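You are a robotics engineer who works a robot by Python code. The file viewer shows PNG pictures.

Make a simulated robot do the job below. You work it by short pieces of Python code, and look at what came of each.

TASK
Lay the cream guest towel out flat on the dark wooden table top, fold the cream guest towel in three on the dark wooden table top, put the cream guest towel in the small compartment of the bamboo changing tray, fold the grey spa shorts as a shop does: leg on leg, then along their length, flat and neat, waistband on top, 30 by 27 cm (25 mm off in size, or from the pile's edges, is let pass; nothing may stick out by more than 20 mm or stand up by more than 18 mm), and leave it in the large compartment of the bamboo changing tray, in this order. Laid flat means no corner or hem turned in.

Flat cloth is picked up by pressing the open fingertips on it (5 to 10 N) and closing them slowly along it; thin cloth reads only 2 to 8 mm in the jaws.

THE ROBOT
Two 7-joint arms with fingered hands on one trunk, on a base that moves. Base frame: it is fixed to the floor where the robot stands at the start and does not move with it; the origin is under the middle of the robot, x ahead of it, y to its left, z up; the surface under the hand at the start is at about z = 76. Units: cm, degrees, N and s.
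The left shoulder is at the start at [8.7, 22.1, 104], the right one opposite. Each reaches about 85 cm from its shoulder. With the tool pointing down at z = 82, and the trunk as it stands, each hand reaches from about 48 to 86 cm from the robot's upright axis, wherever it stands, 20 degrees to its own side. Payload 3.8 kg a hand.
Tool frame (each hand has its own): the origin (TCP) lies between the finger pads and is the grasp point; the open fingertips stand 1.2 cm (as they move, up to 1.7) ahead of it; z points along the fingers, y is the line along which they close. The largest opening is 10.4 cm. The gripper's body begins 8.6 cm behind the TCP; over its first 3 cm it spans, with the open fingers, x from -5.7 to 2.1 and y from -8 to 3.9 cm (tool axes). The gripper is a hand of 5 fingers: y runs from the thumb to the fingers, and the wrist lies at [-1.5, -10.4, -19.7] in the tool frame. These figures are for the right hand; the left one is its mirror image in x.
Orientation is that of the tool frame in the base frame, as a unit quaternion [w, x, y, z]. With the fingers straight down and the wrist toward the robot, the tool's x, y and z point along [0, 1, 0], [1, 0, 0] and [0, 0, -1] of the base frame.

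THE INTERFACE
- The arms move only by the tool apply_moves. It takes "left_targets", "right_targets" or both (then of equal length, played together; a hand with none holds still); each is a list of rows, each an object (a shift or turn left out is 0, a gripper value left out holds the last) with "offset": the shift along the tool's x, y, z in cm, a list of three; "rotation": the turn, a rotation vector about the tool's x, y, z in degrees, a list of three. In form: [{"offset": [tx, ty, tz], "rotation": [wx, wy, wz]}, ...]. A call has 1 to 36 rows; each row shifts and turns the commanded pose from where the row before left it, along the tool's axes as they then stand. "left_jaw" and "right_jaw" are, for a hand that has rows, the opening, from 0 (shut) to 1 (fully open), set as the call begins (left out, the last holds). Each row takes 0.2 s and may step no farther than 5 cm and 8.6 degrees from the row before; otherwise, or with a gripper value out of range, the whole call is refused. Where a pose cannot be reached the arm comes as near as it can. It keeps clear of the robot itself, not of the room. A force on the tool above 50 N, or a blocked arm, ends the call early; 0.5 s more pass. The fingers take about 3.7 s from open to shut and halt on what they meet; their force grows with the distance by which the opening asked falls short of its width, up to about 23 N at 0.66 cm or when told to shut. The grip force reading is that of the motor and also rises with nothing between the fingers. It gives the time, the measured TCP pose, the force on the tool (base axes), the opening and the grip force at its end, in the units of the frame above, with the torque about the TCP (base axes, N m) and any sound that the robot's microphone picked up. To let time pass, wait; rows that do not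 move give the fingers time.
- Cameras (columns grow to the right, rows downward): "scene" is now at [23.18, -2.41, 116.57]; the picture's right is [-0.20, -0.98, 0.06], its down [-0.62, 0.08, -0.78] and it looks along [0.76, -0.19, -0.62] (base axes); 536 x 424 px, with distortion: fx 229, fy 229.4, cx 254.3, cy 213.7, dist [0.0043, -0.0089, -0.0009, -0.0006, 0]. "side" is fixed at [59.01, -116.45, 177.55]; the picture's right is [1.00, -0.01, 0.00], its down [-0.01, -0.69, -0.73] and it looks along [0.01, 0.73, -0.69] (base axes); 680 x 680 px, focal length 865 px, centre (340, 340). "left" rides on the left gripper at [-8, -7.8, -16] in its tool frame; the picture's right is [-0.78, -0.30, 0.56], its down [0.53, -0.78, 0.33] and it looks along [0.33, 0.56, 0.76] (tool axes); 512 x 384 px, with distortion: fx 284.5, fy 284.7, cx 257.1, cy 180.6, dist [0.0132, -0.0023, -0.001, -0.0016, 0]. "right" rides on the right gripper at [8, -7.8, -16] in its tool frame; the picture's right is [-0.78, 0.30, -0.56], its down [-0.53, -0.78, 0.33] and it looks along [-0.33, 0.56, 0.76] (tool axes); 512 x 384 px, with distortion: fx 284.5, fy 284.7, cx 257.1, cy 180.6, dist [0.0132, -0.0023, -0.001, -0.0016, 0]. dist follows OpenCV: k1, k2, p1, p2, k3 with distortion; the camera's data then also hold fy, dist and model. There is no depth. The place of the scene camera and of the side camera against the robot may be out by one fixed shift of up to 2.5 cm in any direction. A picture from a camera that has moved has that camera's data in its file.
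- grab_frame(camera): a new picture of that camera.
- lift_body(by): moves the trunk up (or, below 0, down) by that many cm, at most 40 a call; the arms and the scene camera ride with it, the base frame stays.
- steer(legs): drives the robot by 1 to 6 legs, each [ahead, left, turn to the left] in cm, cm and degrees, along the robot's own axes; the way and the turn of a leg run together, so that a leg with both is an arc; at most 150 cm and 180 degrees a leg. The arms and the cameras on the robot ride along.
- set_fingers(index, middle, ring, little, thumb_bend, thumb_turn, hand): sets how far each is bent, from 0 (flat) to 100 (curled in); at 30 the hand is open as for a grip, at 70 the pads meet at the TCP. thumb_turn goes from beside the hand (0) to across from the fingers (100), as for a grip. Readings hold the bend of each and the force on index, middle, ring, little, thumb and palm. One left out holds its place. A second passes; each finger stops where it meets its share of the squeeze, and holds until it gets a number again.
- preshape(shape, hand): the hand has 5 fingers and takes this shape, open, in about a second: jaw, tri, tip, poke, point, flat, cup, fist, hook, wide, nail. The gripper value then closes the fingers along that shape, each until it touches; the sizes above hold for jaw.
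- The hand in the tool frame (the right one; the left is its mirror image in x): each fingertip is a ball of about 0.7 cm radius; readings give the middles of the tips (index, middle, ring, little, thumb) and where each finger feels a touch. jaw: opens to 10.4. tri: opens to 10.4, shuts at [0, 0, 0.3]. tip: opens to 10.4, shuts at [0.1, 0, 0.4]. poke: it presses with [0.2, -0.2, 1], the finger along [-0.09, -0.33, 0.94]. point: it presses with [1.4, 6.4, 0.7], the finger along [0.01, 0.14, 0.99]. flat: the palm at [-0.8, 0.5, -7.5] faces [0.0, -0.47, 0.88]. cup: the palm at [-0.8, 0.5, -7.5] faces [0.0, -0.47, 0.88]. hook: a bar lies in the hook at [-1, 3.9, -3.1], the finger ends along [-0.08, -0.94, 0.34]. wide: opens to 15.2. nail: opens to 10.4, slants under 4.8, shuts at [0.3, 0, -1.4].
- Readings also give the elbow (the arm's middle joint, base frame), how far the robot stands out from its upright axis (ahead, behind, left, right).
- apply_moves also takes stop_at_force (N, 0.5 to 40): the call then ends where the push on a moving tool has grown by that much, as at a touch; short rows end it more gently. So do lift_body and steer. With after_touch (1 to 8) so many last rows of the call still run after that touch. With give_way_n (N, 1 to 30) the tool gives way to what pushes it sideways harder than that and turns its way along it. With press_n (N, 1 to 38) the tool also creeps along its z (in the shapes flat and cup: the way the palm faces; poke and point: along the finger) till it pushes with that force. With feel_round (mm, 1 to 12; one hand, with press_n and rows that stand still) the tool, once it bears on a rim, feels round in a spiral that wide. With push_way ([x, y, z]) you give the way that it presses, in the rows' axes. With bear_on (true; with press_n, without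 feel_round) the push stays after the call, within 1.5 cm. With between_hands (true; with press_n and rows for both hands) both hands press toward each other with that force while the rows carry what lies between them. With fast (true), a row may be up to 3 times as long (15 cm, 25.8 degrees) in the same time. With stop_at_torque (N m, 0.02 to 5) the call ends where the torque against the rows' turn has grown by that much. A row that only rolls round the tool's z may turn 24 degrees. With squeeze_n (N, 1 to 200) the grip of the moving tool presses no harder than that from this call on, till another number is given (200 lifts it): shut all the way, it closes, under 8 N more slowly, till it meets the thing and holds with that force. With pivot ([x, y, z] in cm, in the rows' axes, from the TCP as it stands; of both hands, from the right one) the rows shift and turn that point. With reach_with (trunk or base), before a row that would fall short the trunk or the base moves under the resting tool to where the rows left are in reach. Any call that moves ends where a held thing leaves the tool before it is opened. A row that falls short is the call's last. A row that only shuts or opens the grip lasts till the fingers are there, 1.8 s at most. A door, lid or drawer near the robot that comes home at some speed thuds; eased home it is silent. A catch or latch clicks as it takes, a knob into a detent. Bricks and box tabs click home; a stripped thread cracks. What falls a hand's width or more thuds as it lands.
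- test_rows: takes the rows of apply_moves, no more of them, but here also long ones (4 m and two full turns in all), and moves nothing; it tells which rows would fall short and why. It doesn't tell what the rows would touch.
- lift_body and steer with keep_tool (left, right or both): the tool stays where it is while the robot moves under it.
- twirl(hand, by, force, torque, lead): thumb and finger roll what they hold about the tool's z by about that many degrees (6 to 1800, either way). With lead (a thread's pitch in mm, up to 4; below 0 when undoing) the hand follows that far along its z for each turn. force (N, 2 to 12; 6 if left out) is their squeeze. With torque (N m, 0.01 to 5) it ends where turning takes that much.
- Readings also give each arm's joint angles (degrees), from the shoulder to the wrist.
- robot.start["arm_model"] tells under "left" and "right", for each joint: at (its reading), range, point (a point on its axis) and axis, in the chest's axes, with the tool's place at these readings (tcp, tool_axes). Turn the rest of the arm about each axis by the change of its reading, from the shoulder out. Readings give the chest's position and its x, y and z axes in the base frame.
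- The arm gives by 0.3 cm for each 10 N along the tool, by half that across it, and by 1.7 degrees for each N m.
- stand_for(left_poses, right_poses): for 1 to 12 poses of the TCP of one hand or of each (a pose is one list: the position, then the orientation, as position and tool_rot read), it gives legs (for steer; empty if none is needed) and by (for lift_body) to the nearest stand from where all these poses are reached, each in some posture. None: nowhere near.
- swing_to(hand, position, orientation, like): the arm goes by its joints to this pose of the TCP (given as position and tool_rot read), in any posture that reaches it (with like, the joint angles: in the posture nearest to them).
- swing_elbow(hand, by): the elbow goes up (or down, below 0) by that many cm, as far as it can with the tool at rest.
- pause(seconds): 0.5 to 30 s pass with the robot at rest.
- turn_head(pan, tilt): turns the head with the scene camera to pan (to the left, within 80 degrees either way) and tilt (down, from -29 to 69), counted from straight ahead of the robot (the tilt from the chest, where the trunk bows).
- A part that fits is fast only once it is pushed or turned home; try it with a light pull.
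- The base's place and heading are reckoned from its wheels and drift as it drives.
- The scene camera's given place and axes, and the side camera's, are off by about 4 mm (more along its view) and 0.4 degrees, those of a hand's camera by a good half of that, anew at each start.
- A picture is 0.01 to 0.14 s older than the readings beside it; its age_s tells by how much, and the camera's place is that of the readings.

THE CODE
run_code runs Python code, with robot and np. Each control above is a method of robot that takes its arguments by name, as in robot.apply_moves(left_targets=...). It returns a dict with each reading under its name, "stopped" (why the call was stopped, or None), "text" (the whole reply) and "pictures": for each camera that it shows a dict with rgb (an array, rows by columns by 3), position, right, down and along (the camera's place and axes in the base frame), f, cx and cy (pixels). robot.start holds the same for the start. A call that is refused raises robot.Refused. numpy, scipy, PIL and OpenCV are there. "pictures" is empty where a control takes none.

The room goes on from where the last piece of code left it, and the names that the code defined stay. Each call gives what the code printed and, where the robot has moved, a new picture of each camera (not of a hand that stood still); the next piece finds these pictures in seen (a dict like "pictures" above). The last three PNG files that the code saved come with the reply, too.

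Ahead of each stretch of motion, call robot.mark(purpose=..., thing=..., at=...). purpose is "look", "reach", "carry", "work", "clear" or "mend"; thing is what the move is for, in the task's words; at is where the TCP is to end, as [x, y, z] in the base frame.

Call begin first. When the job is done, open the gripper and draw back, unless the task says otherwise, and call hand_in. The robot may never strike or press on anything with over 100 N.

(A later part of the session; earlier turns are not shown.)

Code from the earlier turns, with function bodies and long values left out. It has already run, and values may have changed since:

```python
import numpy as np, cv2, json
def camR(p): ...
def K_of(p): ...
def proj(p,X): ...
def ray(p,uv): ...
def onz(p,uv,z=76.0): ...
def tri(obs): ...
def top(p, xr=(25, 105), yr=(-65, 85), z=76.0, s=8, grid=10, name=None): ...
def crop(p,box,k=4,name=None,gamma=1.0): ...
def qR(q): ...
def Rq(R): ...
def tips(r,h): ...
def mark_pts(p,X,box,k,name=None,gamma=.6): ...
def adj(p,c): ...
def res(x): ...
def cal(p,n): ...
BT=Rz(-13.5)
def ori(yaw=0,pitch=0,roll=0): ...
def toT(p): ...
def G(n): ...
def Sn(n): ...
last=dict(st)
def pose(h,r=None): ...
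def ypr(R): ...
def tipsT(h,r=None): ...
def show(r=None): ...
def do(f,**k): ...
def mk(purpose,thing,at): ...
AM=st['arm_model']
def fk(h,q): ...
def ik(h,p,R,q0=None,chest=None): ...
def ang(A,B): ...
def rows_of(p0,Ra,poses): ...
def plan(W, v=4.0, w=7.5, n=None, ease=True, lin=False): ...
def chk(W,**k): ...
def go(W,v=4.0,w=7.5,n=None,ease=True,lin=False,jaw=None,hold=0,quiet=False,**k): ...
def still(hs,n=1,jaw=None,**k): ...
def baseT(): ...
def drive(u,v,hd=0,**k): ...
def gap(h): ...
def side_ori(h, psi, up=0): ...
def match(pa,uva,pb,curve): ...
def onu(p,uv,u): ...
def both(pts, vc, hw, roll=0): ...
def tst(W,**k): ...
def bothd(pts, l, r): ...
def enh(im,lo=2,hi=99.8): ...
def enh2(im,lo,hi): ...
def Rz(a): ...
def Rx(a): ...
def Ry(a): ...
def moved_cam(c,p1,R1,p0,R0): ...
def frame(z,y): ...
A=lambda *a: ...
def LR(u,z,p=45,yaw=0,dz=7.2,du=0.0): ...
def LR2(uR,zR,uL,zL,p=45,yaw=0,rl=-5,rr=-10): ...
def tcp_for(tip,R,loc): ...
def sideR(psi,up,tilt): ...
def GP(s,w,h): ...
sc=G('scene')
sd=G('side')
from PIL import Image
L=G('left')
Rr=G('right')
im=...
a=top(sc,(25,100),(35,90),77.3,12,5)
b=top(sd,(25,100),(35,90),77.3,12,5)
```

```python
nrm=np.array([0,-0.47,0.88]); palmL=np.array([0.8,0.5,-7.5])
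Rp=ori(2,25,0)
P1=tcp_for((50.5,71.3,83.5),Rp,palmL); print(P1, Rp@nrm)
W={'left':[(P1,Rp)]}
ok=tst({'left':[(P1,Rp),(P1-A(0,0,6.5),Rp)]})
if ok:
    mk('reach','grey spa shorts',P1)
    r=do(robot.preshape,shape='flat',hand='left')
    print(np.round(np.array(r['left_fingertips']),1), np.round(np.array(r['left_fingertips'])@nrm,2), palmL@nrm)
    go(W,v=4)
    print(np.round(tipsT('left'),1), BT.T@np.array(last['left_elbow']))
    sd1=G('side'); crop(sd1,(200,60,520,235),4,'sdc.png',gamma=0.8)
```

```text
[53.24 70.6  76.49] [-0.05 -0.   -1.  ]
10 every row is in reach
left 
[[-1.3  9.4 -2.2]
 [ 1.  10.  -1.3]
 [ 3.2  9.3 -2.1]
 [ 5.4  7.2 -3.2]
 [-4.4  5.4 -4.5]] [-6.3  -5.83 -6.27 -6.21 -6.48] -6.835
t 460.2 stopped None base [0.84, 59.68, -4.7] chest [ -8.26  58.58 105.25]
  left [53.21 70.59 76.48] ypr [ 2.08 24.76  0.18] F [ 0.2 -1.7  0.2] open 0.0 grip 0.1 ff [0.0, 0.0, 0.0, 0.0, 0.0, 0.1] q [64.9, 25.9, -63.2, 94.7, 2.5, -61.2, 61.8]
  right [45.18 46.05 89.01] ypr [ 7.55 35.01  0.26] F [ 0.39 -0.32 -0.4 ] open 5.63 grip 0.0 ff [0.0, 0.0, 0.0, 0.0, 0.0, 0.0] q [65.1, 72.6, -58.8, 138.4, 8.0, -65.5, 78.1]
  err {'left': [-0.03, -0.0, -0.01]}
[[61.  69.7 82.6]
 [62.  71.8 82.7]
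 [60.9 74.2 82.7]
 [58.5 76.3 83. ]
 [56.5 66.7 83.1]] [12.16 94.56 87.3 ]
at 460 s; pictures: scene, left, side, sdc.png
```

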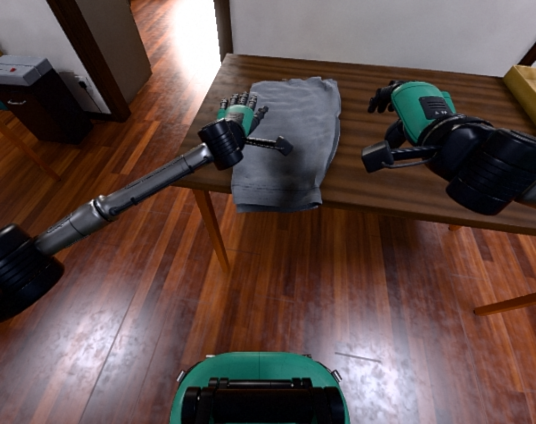

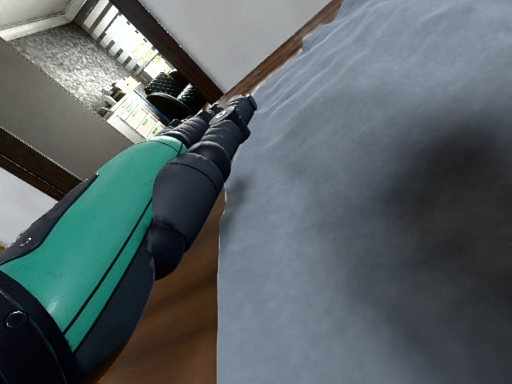

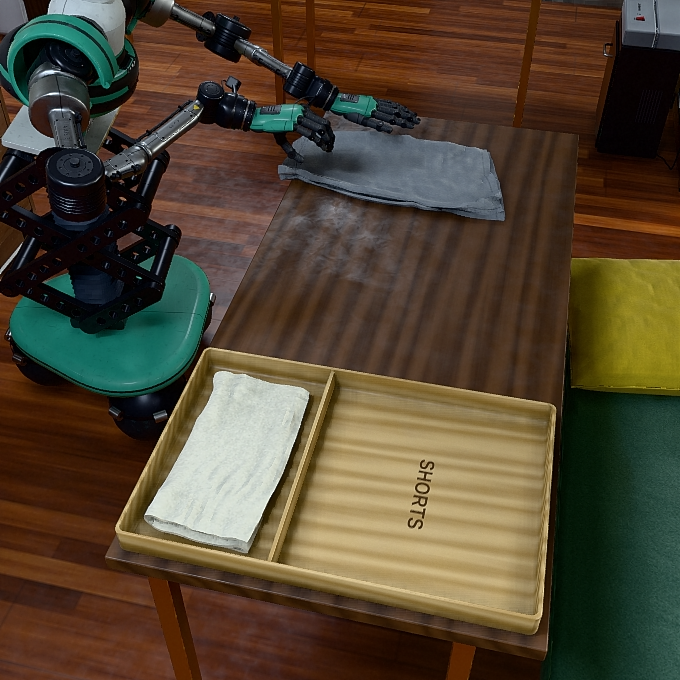

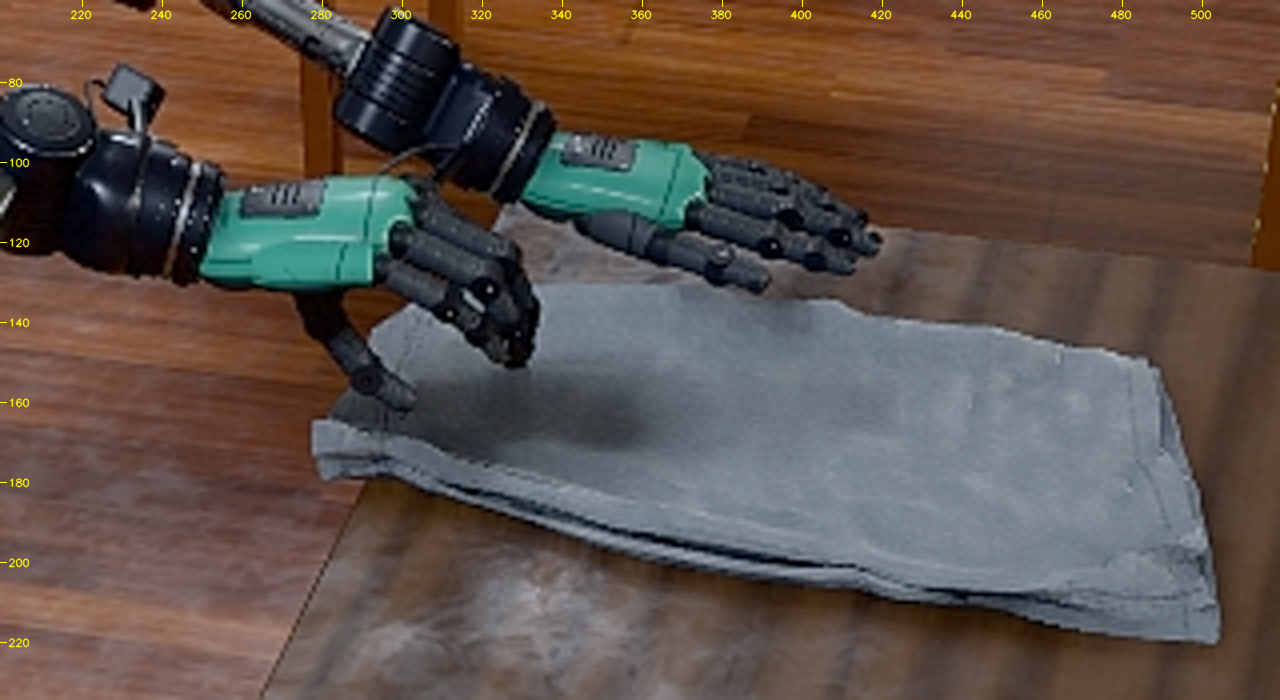

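```python
Rp=ori(2,28,0)
P2=tcp_for((50.5,71.6,79.0),Rp,palmL)
mk('work','grey spa shorts',P2-A(0,0,1.3))
go({'left':[(P2,Rp)]},v=1.5,stop_at_force=10,quiet=True)
still(['left'],n=8,press_n=14)
show(); print(np.round(tipsT('left'),1)); p,R=pose('left'); print('palm',p+R@palmL)
sd1=G('side'); crop(sd1,(200,60,520,235),4,'sdc.png',gamma=0.8)
```

```text
t 464.5 stopped None base [0.84, 59.68, -4.7] chest [ -8.42  58.57 105.23]
  left [53.61 70.67 70.56] ypr [ 2.1  28.29 -0.89] F [ 0.56 -2.33 12.8 ] open 9.6 grip 0.1 ff [0.0, 0.1, 0.0, 0.0, 0.0, 0.0] q [58.3, 24.4, -63.7, 88.2, -9.3, -51.3, 68.6]
  right [45.05 46.03 89.05] ypr [ 7.42 35.11  0.39] F [ 0.39 -0.32 -0.2 ] open 5.63 grip 0.1 ff [0.0, 0.0, 0.0, 0.0, 0.0, 0.0] q [65.1, 72.6, -58.9, 138.4, 7.9, -65.5, 78.1]
[[60.8 69.8 77.8]
 [62.  72.1 77.3]
 [60.9 74.3 77.2]
 [58.5 76.4 77.3]
 [56.4 66.5 77.4]]
palm [50.47 71.47 77.39]
at 465 s; pictures: scene, left, side, sdc.png
```

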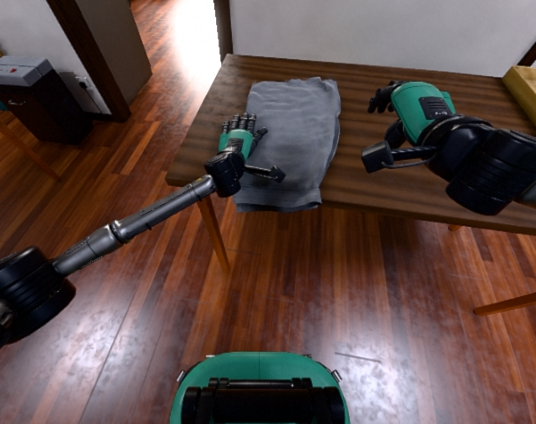

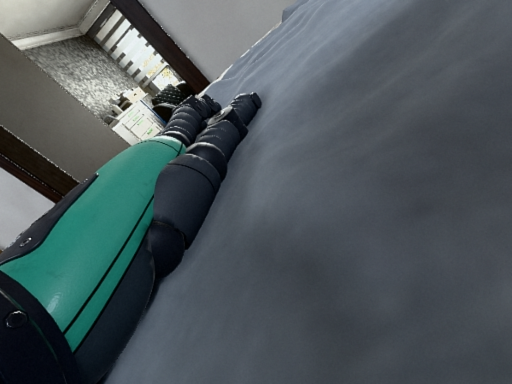

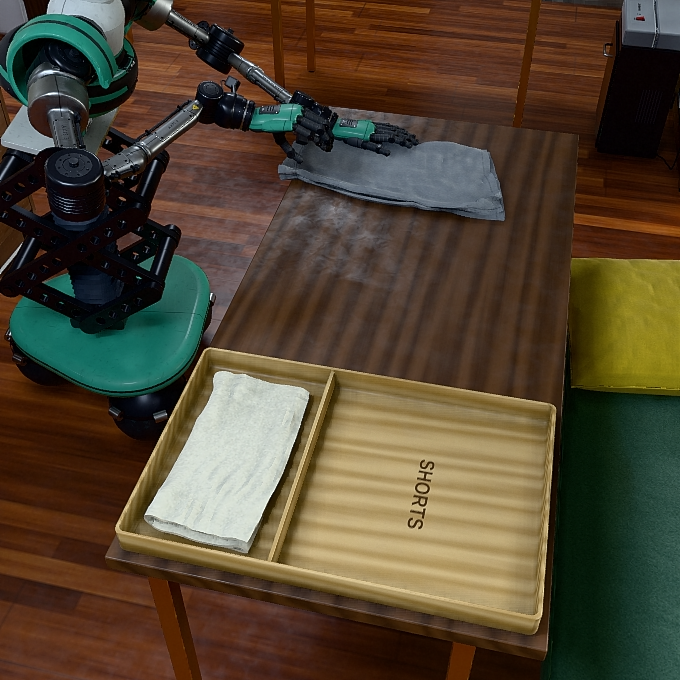

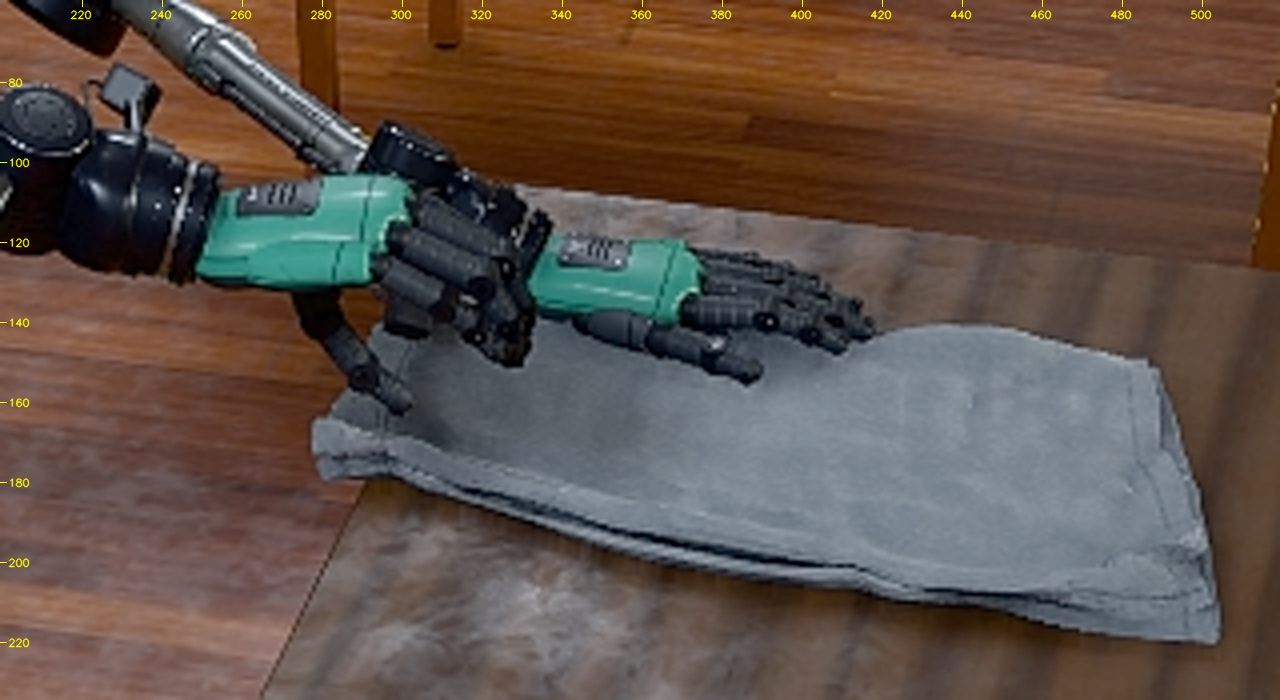

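```python
def HR(h,yaw,pitch,phi,tilt=0):
    # common cloth plane (yaw,pitch), each hand turned inward by phi about its closing axis; tilt>0: right end lower
    R=ori(0,pitch,0)@Ry(-phi if h=='right' else phi)
    return Rz(yaw)@Rx(tilt)@R
for h in('left','right'):
    R=HR(h,10,60,20); print(h,np.round(R[:,2],2),np.round(R[:,1],2),'cam',np.round(R@A(-8 if h=='left' else 8,-7.8,-16),1))
print(Rx(10)@A(0,1,0))
# band corners
for nm,us,ud in [('outer top',(321.5,203.5),(278,172)),('outer low',(317.5,207),(280.5,179))]:
    X,e=tri([(sc,us),(sd,ud)]); print(nm,X,e)
for z in (74,75,76,77,78): print(z,np.round(onz(sc,[(233.5,203.5),(236.5,212),(280,206),(280,212),(321.5,203.5),(317.5,207)],z)[:,:2],1).tolist())
print('table edge',np.round(onz(sc,[(215,185.5),(340,202.5)],76.05),2), np.round(onz(sc,[(215,191.7),(340,208)],73.05),2))
```

```text
left [ 0.74  0.48 -0.47] [0.49 0.09 0.87] cam [-12.1 -15.3  -0.6]
right [ 0.86 -0.2  -0.47] [0.49 0.09 0.87] cam [-16.6  10.3  -0.6]
[0.   0.98 0.17]
outer top [36.06 53.35 77.92] [array([-1.7, -3.7]), array([-3.2,  2. ])]
outer low [36.44 53.7  76.03] [array([-1.6, -3.5]), array([-3.1,  2. ])]
74 [[35.3, 71.0], [33.2, 69.9], [36.1, 60.9], [34.6, 60.8], [38.1, 52.0], [37.1, 52.9]]
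75 [[34.6, 70.8], [32.6, 69.7], [35.4, 60.9], [33.9, 60.8], [37.4, 52.3], [36.3, 53.1]]
76 [[33.9, 70.6], [32.0, 69.6], [34.7, 61.0], [33.3, 60.9], [36.6, 52.5], [35.6, 53.4]]
77 [[33.3, 70.3], [31.3, 69.4], [34.0, 61.0], [32.6, 60.9], [35.9, 52.8], [34.9, 53.6]]
78 [[32.6, 70.1], [30.7, 69.2], [33.3, 61.1], [32.0, 60.9], [35.1, 53.0], [34.2, 53.8]]
table edge [[37.97 75.46 76.05]
 [37.41 48.75 76.05]] [[38.53 76.04 73.05]
 [38.2  47.77 73.05]]
at 465 s; pictures: none, as the robot has not moved
```

```python
def HR(h,yaw,pitch,phi,tilt=0):
    R=ori(0,pitch,0)@Ry(phi if h=='right' else -phi)
    return Rz(yaw)@Rx(tilt)@R
YW=10; PH=20
RL=HR('left',YW,65,PH); RR=HR('right',YW,65,PH)
th7=(0,-4.2,0.25)
fw=Rz(YW)@A(1,0,0)
tL=A(35.9,67.8,72.6); tR=A(38.0,56.7,73.2)
preL=tcp_for(tL-5.5*fw-A(0,0,1.2),RL,th7); preR=tcp_for(tR-5.5*fw-A(0,0,1.6),RR,th7)
print(preL,preR)
for h,p,R in(('left',preL,RL),('right',preR,RR),('left',tcp_for(tL,RL,th7),RL),('right',tcp_for(tR,RR,th7),RR)):
    q,e=ik(h,p,R); print(h,np.round(q),round(e,2),'cam',np.round(p+R@A(-8 if h=='left' else 8,-7.8,-16),1),'wrist',np.round(p+R@A(1.5 if h=='left' else -1.5,-10.4,-19.7),1))
print(AM['left']['range'])
pl,Rl=pose('left'); pr,Rr_=pose('right')
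W={'left':[(pl+A(-1,0,7),Rl),(A(38,71,82),HR('left',YW,45,10)),(preL+A(0,0,3),RL),(preL,RL)],
   'right':[(pr,Rr_),(A(37,52,87),HR('right',YW,45,10)),(preR+A(0,0,3),RR),(preR,RR)]}
tst(W)
```

```text
[32.01 67.2  75.31] [34.14 55.93 75.51]
left [ 40.  45. -86. 119. -82. -70. 118.] 0.0 cam [13.3 61.8 75.7] wrist [10.2 71.6 73.5]
right [ 48.  59. -93. 122. -83. -69. 131.] 0.01 cam [14.7 54.6 75.9] wrist [15.2 44.3 73.7]
left [ 41.  43. -78. 114. -77. -62. 119.] 0.0 cam [18.7 62.8 76.9] wrist [15.6 72.6 74.7]
right [ 51.  56. -87. 118. -78. -62. 132.] 0.0 cam [20.1 55.5 77.5] wrist [20.6 45.3 75.3]
[[-66.0, 170.0], [-23.0, 147.0], [-147.0, 147.0], [2.0, 144.0], [-164.0, 164.0], [-115.0, 115.0], [-172.0, 172.0]]
12 right hand would fall short: row 5, 6, 7 (row 5: joint 4 at its end (1 is at the shoulder); short by 0.6 cm and 1.0 degrees; another posture of the arm reaches the last pose; with reach_with the robot looks for a place from which the rows are in reach)
left
at 465 s; pictures: scene, side
```

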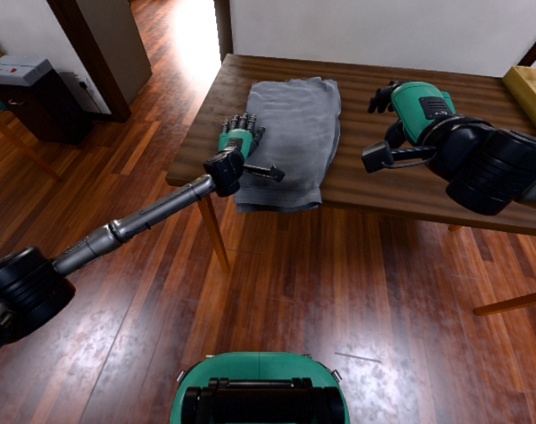

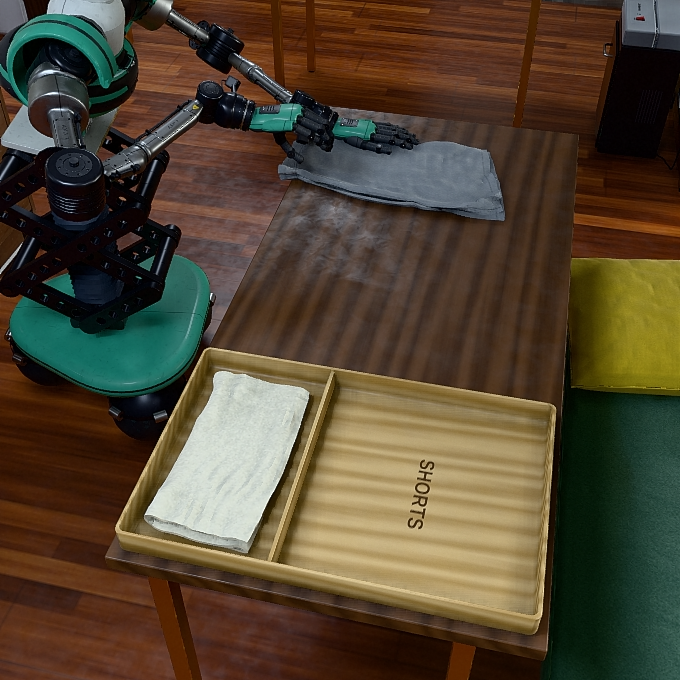

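```python
p1=A(44,72.5,79.5)
W={'left':[(pl+A(-0.3,0,4),Rl),(p1+A(0,0,4),HR('left',6,36,5))]}
mk('clear','grey spa shorts',W['left'][-1][0])
if tst(W):
    go(W,v=4,quiet=True)
    do(robot.preshape,shape='jaw',hand='left'); show()
    sd1=G('side'); sc1=G('scene')
    a=crop(sd,(270,110,520,235),5,gamma=0.8); b=crop(sd1,(270,110,520,235),5,gamma=0.8)
    Image.fromarray(np.vstack([a,b])).save('sdc.png')
```

```text
7 every row is in reach
left 
t 467.8 stopped None base [0.84, 59.68, -4.7] chest [ -8.26  58.59 105.22]
  left [44.03 72.49 82.76] ypr [ 5.42 35.81 -4.05] F [ 0.85 -2.26  0.3 ] open 9.74 grip 0.2 ff [0.1, 0.0, 0.0, 0.0, 0.1, 0.0] q [53.4, 40.0, -58.3, 123.8, -10.4, -68.5, 69.9]
  right [45.19 46.06 89.02] ypr [ 7.55 35.01  0.26] F [ 0.39 -0.32 -0.3 ] open 5.63 grip 0.1 ff [0.0, 0.0, 0.0, 0.0, 0.0, 0.0] q [65.1, 72.6, -58.8, 138.4, 8.0, -65.5, 78.1]
at 468 s; pictures: scene, left, side, sdc.png
```

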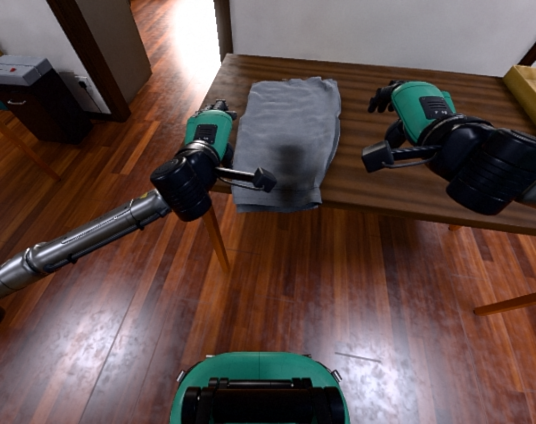

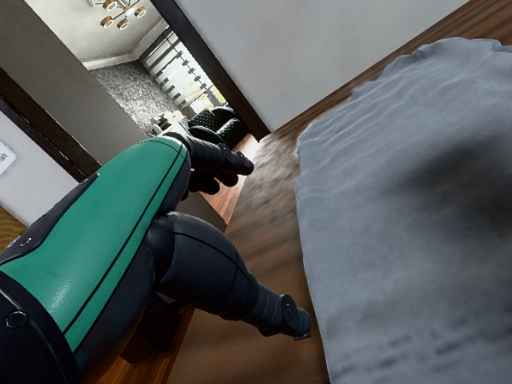

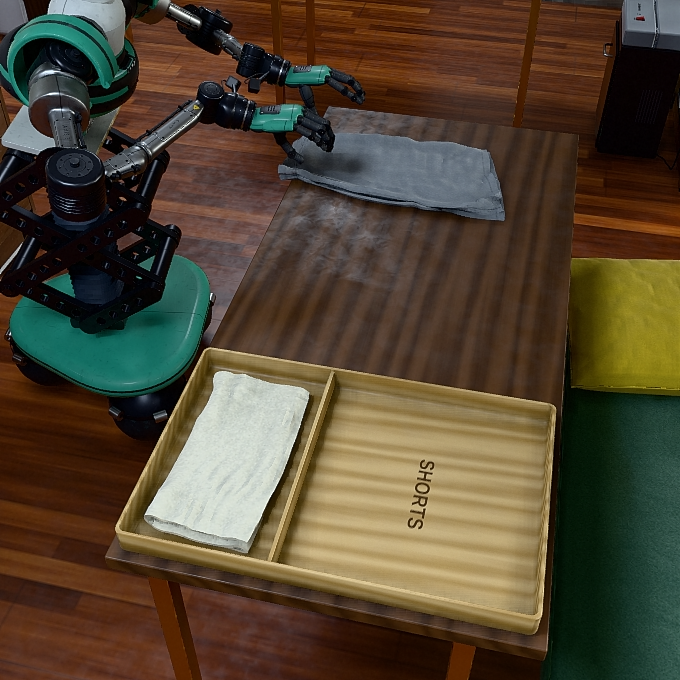

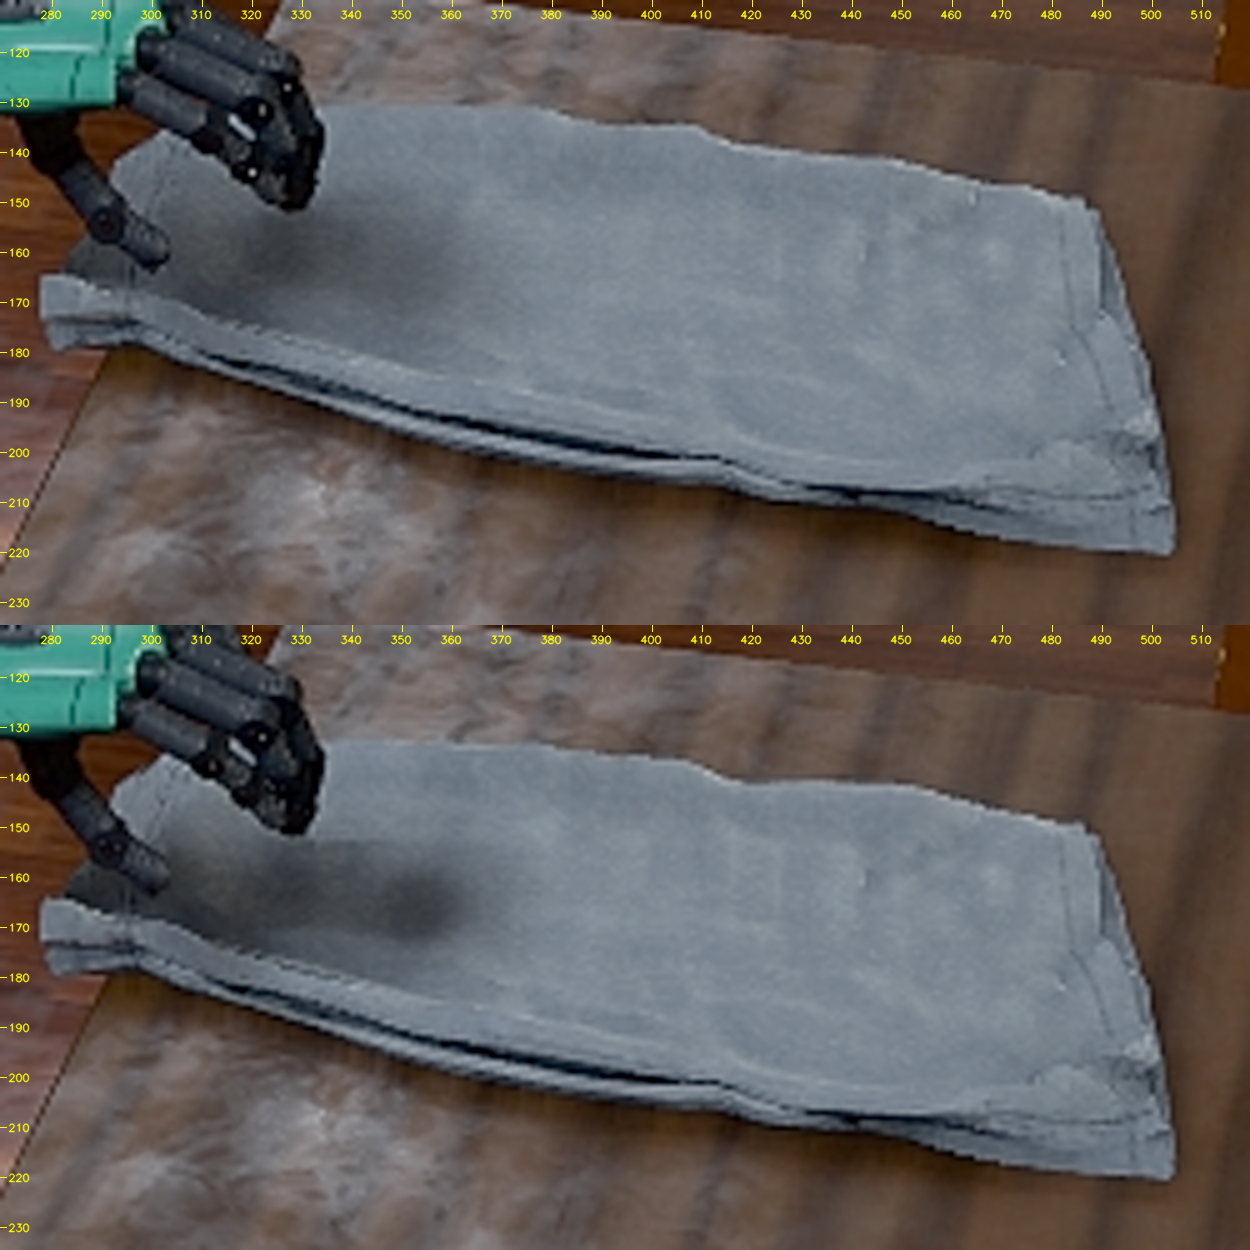

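```python
pl,Rl=pose('left'); pr,Rr_=pose('right')
W={'left':[(A(38,72,84),HR('left',YW,45,10)),(preL+A(-0.5,1.5,5),HR('left',YW,58,17)),(preL,RL)],
   'right':[(A(39.5,48,83.5),HR('right',YW,42,8)),(preR+A(0.5,-3,3),HR('right',YW,55,16)),(preR,RR)]}
if tst(W):
    mk('reach','grey spa shorts',(preL+preR)/2)
    go(W,v=3.5,jaw={'left':0.68,'right':0.68})
    print(np.round(tipsT('left'),1)); print(np.round(tipsT('right'),1))
    L=G('left'); Rr=G('right'); sc1=G('scene')
    crop(L,(130,60,512,384),3,'l.png',gamma=0.7); crop(Rr,(0,60,382,384),3,'r.png',gamma=0.7); crop(sc1,(200,150,360,270),7,'scc.png',gamma=0.8)
```

```text
8 every row is in reach
left 
t 470.2 stopped None base [0.84, 59.68, -4.7] chest [ -8.27  58.6  105.22]
  left [32.05 67.16 75.24] ypr [  9.9   65.4  -19.78] F [ 1.68 -4.02  0.3 ] open 7.08 grip 0.0 ff [0.0, 0.0, 0.0, 0.0, 0.0, 0.0] q [29.8, 43.8, -75.6, 118.4, -86.9, -63.5, 117.9]
  right [34.12 55.99 75.49] ypr [10.02 64.99 19.97] F [-0.17 -0.56  0.6 ] open 7.02 grip 0.0 ff [0.1, 0.0, 0.0, 0.0, 0.0, 0.1] q [35.4, 58.3, -79.5, 122.2, -87.1, -63.0, 130.2]
  err {'left': [0.04, -0.04, -0.07], 'right': [-0.02, 0.06, -0.02]}
[[34.  66.8 79.1]
 [34.3 68.5 78.9]
 [34.2 70.2 78.7]
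 [33.2 71.8 78.9]
 [30.6 66.8 71.1]]
[[35.9 57.  79.3]
 [36.7 55.6 79.1]
 [37.3 53.9 79. ]
 [36.9 52.  79.3]
 [32.6 55.8 71.4]]
at 470 s; pictures: scene, right, left, side, l.png, r.png, scc.png
```

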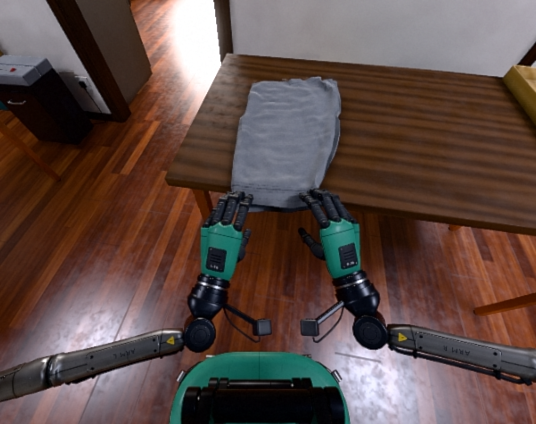

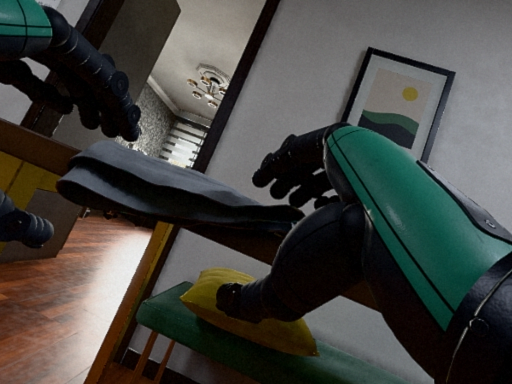

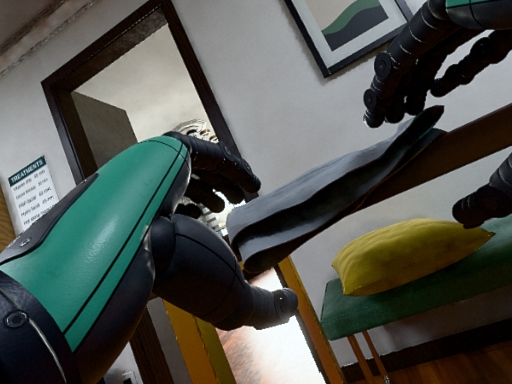

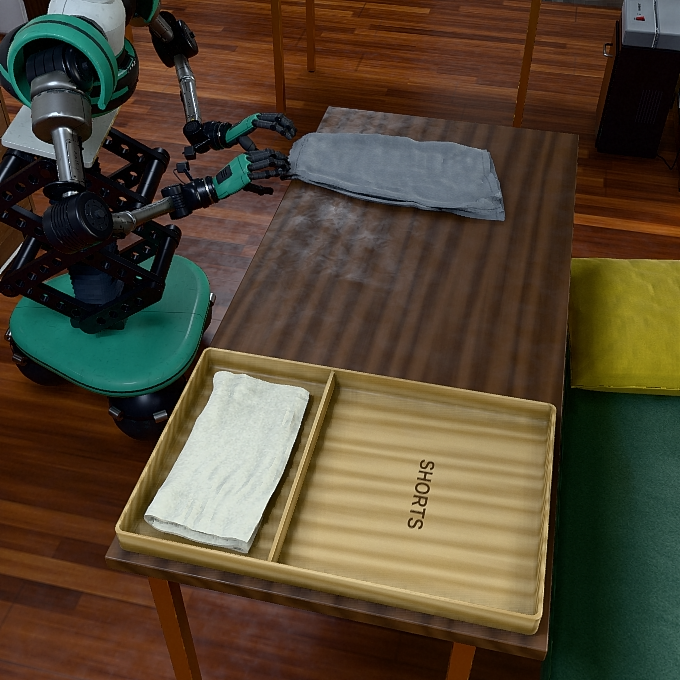

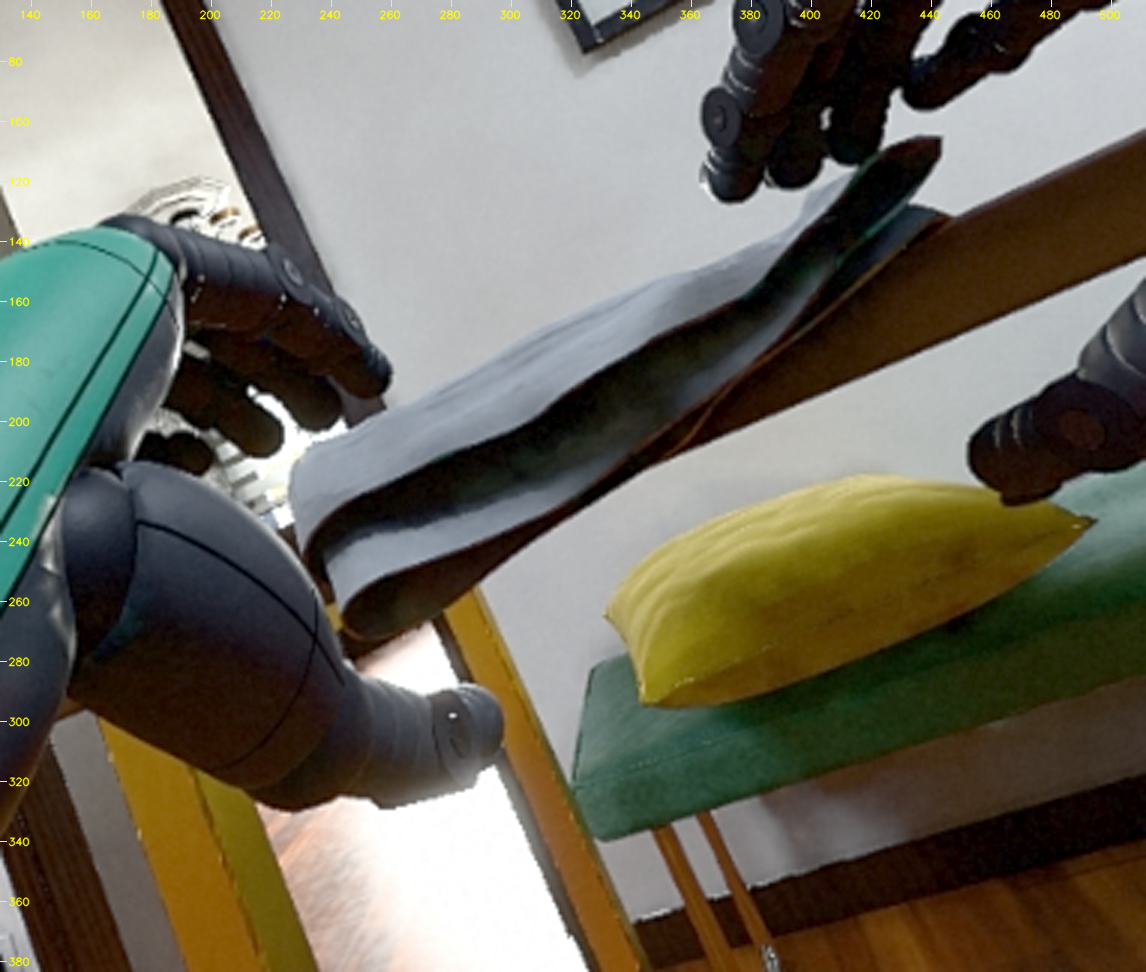

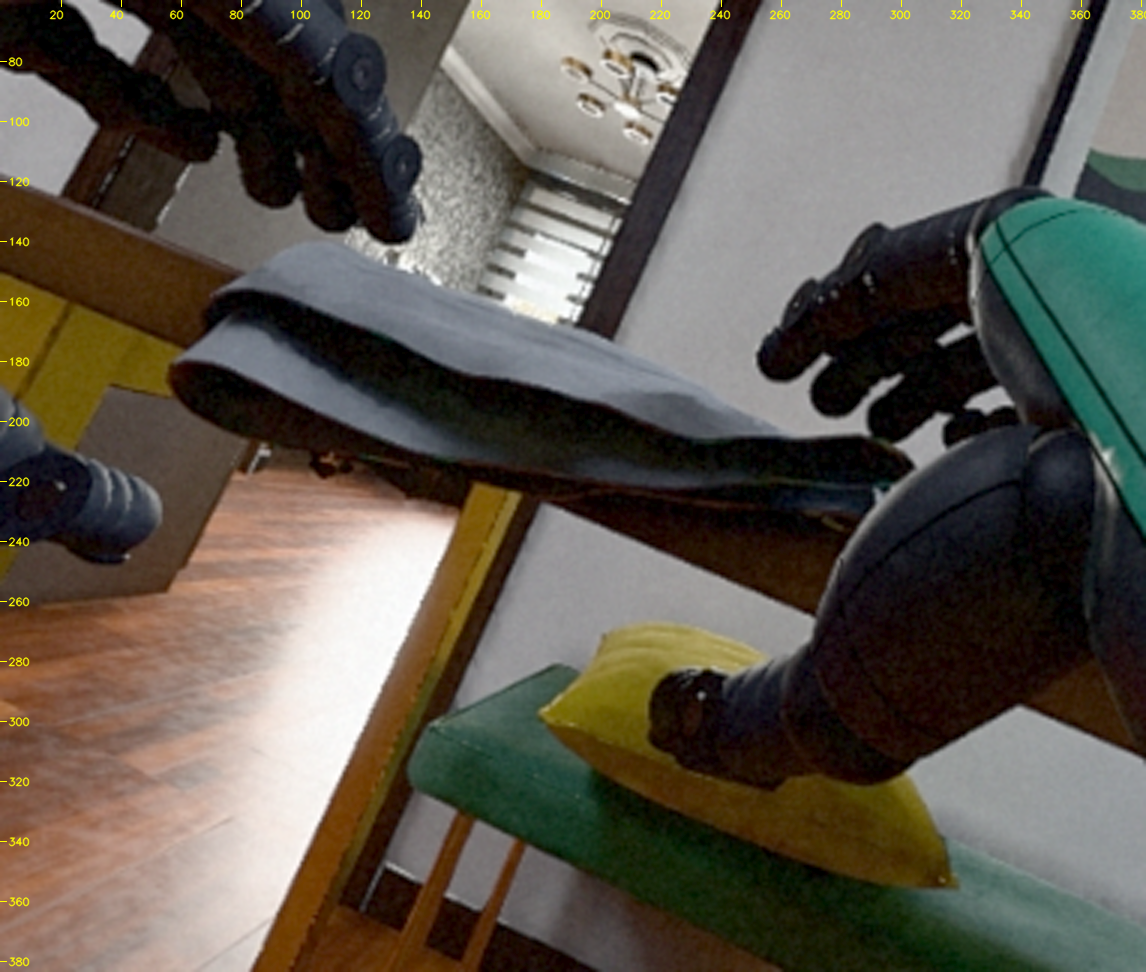

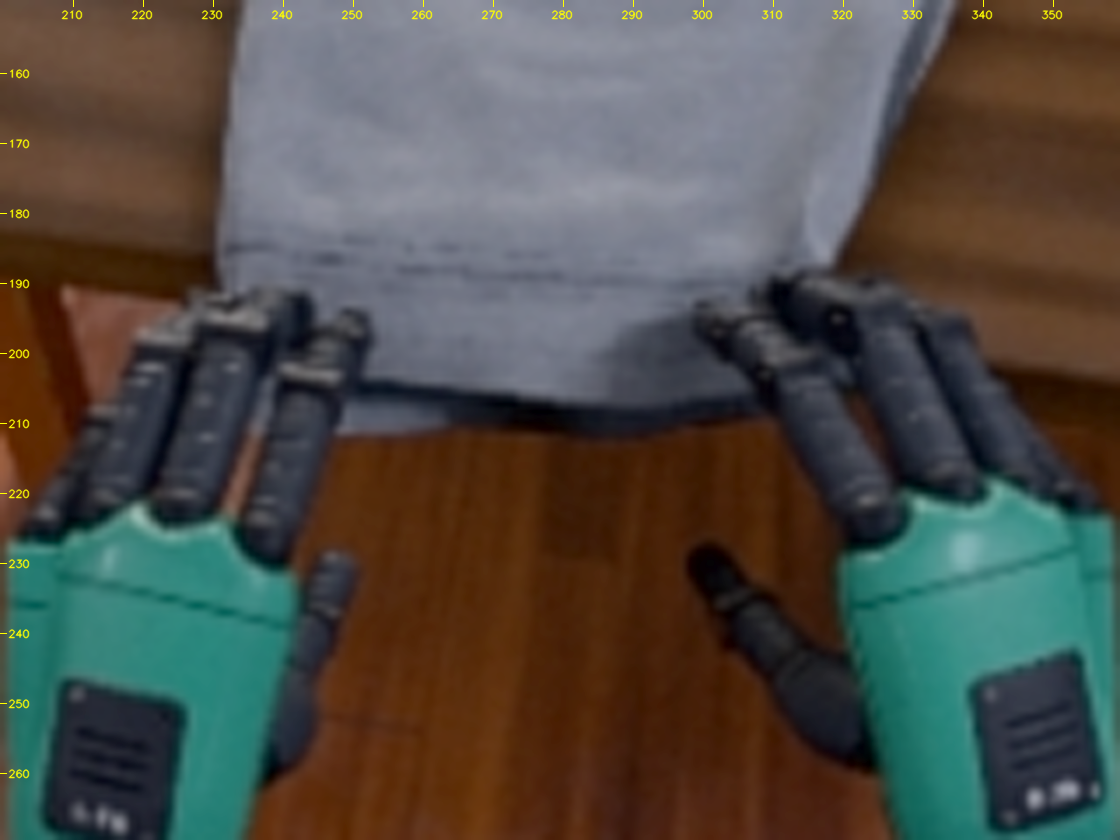

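```python
for nm,a,b in [('inner loop',(244,266),(57,184)),('top left',(231,245),(68,166)),('outer top',(443,110),(305,215)),('low bottom L',(256,273),(75,204))]:
    print(nm,tri([(L,a),(Rr,b)]))
topR=[(70,160),(80,156),(100,160),(130,173),(150,183),(180,188),(200,194),(230,205),(260,206),(285,206),(305,215)]
lowR=[(60,192),(80,205),(110,211),(150,216),(190,226),(230,228),(270,231),(290,235)]
for a in [(250,227),(280,211),(310,198),(340,175),(378,158),(400,133),(425,110)]: print('top',a,match(L,a,Rr,topR))
for a in [(256,273),(275,266),(300,245),(330,226),(360,208),(385,177),(410,160),(443,133)]: print('low',a,match(L,a,Rr,lowR))
print('edge',match(L,(470,124),Rr,[(0,118),(80,149),(280,228)]))
```

```text
inner loop (array([33.66, 69.9 , 73.5 ]), [array([0.7, 1.5]), array([ 0.8, -1.6])])
top left (array([34.65, 70.65, 75.07]), [array([2. , 3.6]), array([ 1.4, -4.1])])
outer top (array([34.76, 53.08, 78.16]), [array([1.2, 2. ]), array([ 0.7, -2.1])])
low bottom L (array([37.25, 70.53, 72.19]), [array([0.9, 1.9]), array([ 0.9, -2. ])])
top (250, 227) (array([172.66, 113.26,  79.52]), array([179.25, 187.87]))
top (280, 211) (array([88.59, 76.64, 78.22]), array([198.59, 193.58]))
top (310, 198) (array([41.03, 64.06, 76.59]), array([183.52, 189.06]))
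top (340, 175) (array([63.74, 59.69, 79.03]), array([252.16, 205.74]))
top (378, 158) (array([38.68, 57.39, 77.36]), array([249.15, 205.64]))
top (400, 133) (array([40.39, 54.57, 78.69]), array([284.87, 206.  ]))
top (425, 110) (array([32.96, 54.65, 78.21]), array([284.87, 206.  ]))
low (256, 273) (array([34.84, 69.67, 72.68]), array([ 67.04, 196.57]))
low (275, 266) (array([32.39, 67.33, 73.  ]), array([ 73.37, 200.69]))
low (300, 245) (array([40.99, 66.73, 72.85]), array([141.16, 214.89]))
low (330, 226) (array([41.28, 63.42, 73.45]), array([176.33, 222.58]))
low (360, 208) (array([37.47, 60.46, 74.19]), array([197.44, 226.37]))
low (385, 177) (array([46.92, 56.18, 75.74]), array([259.35, 230.2 ]))
low (410, 160) (array([44.03, 53.92, 76.32]), array([280.85, 233.17]))
low (443, 133) (array([35.16, 53.55, 76.63]), array([290., 235.]))
edge (array([23.98, 56.97, 76.16]), array([211.66, 201.01]))
at 470 s; pictures: none, as the robot has not moved
```

```python
tL=A(36.7,67.8,71.8); tR=A(38.0,56.6,73.2)
aL=tcp_for(tL,RL,th7); aR=tcp_for(tR,RR,th7)
gL=A(36.8,67.8,76.6); gR=A(37.85,56.6,77.3)
pl,Rl=pose('left'); pr,Rr_=pose('right')
W={'left':[((pl+aL)/2,RL),(aL,RL)],'right':[(A(35.6,56.2,76.9),RR),(aR,RR)]}
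if tst(W):
    mk('reach','grey spa shorts',(gL+gR)/2)
    go(W,v=1.6,quiet=True)
    go({'left':[(gL,RL)],'right':[(gR,RR)]},n=10,ease=False,hold=5,jaw={'left':0,'right':0})
    print(gap('left'),gap('right')); print(np.round(tipsT('left'),1)); print(np.round(tipsT('right'),1))
    L=G('left'); Rr=G('right'); sc1=G('scene')
    crop(L,(130,60,512,384),3,'l.png',gamma=0.7); crop(Rr,(0,60,382,384),3,'r.png',gamma=0.7); crop(sc1,(200,150,360,270),7,'scc.png',gamma=0.8)
```

```text
4 every row is in reach
left 
t 475.5 stopped None base [0.84, 59.68, -4.7] chest [ -8.4   58.59 105.23]
  left [36.72 67.91 77.21] ypr [  9.6   65.5  -19.62] F [ 2.37 -3.44 10.9 ] open 0.0 grip 23.7 ff [0.1, 0.1, 0.1, 0.1, 0.0, 0.0] q [35.0, 42.5, -72.0, 116.4, -80.3, -58.7, 116.8]
  right [37.84 56.55 77.55] ypr [ 9.74 65.56 20.24] F [ 0.84 -0.52  5.4 ] open 0.72 grip 0.1 ff [0.1, 0.0, 0.0, 0.1, 0.0, 0.0] q [38.5, 57.2, -75.3, 120.9, -82.3, -58.2, 129.6]
  err {'left': [-0.08, 0.11, 0.61], 'right': [-0.01, -0.05, 0.25]}
[1.6  1.93 1.69] [2.34 2.48 2.73]
[[37.3 67.2 77.6]
 [37.7 69.  77.6]
 [37.4 70.7 77.3]
 [38.  72.7 80.9]
 [36.5 67.7 76.1]]
[[37.8 57.3 77.5]
 [38.8 55.8 77.3]
 [39.5 54.2 77.4]
 [40.3 52.5 80.4]
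 [37.1 56.6 75.3]]
at 476 s; pictures: scene, right, left, side, l.png, r.png, scc.png
```

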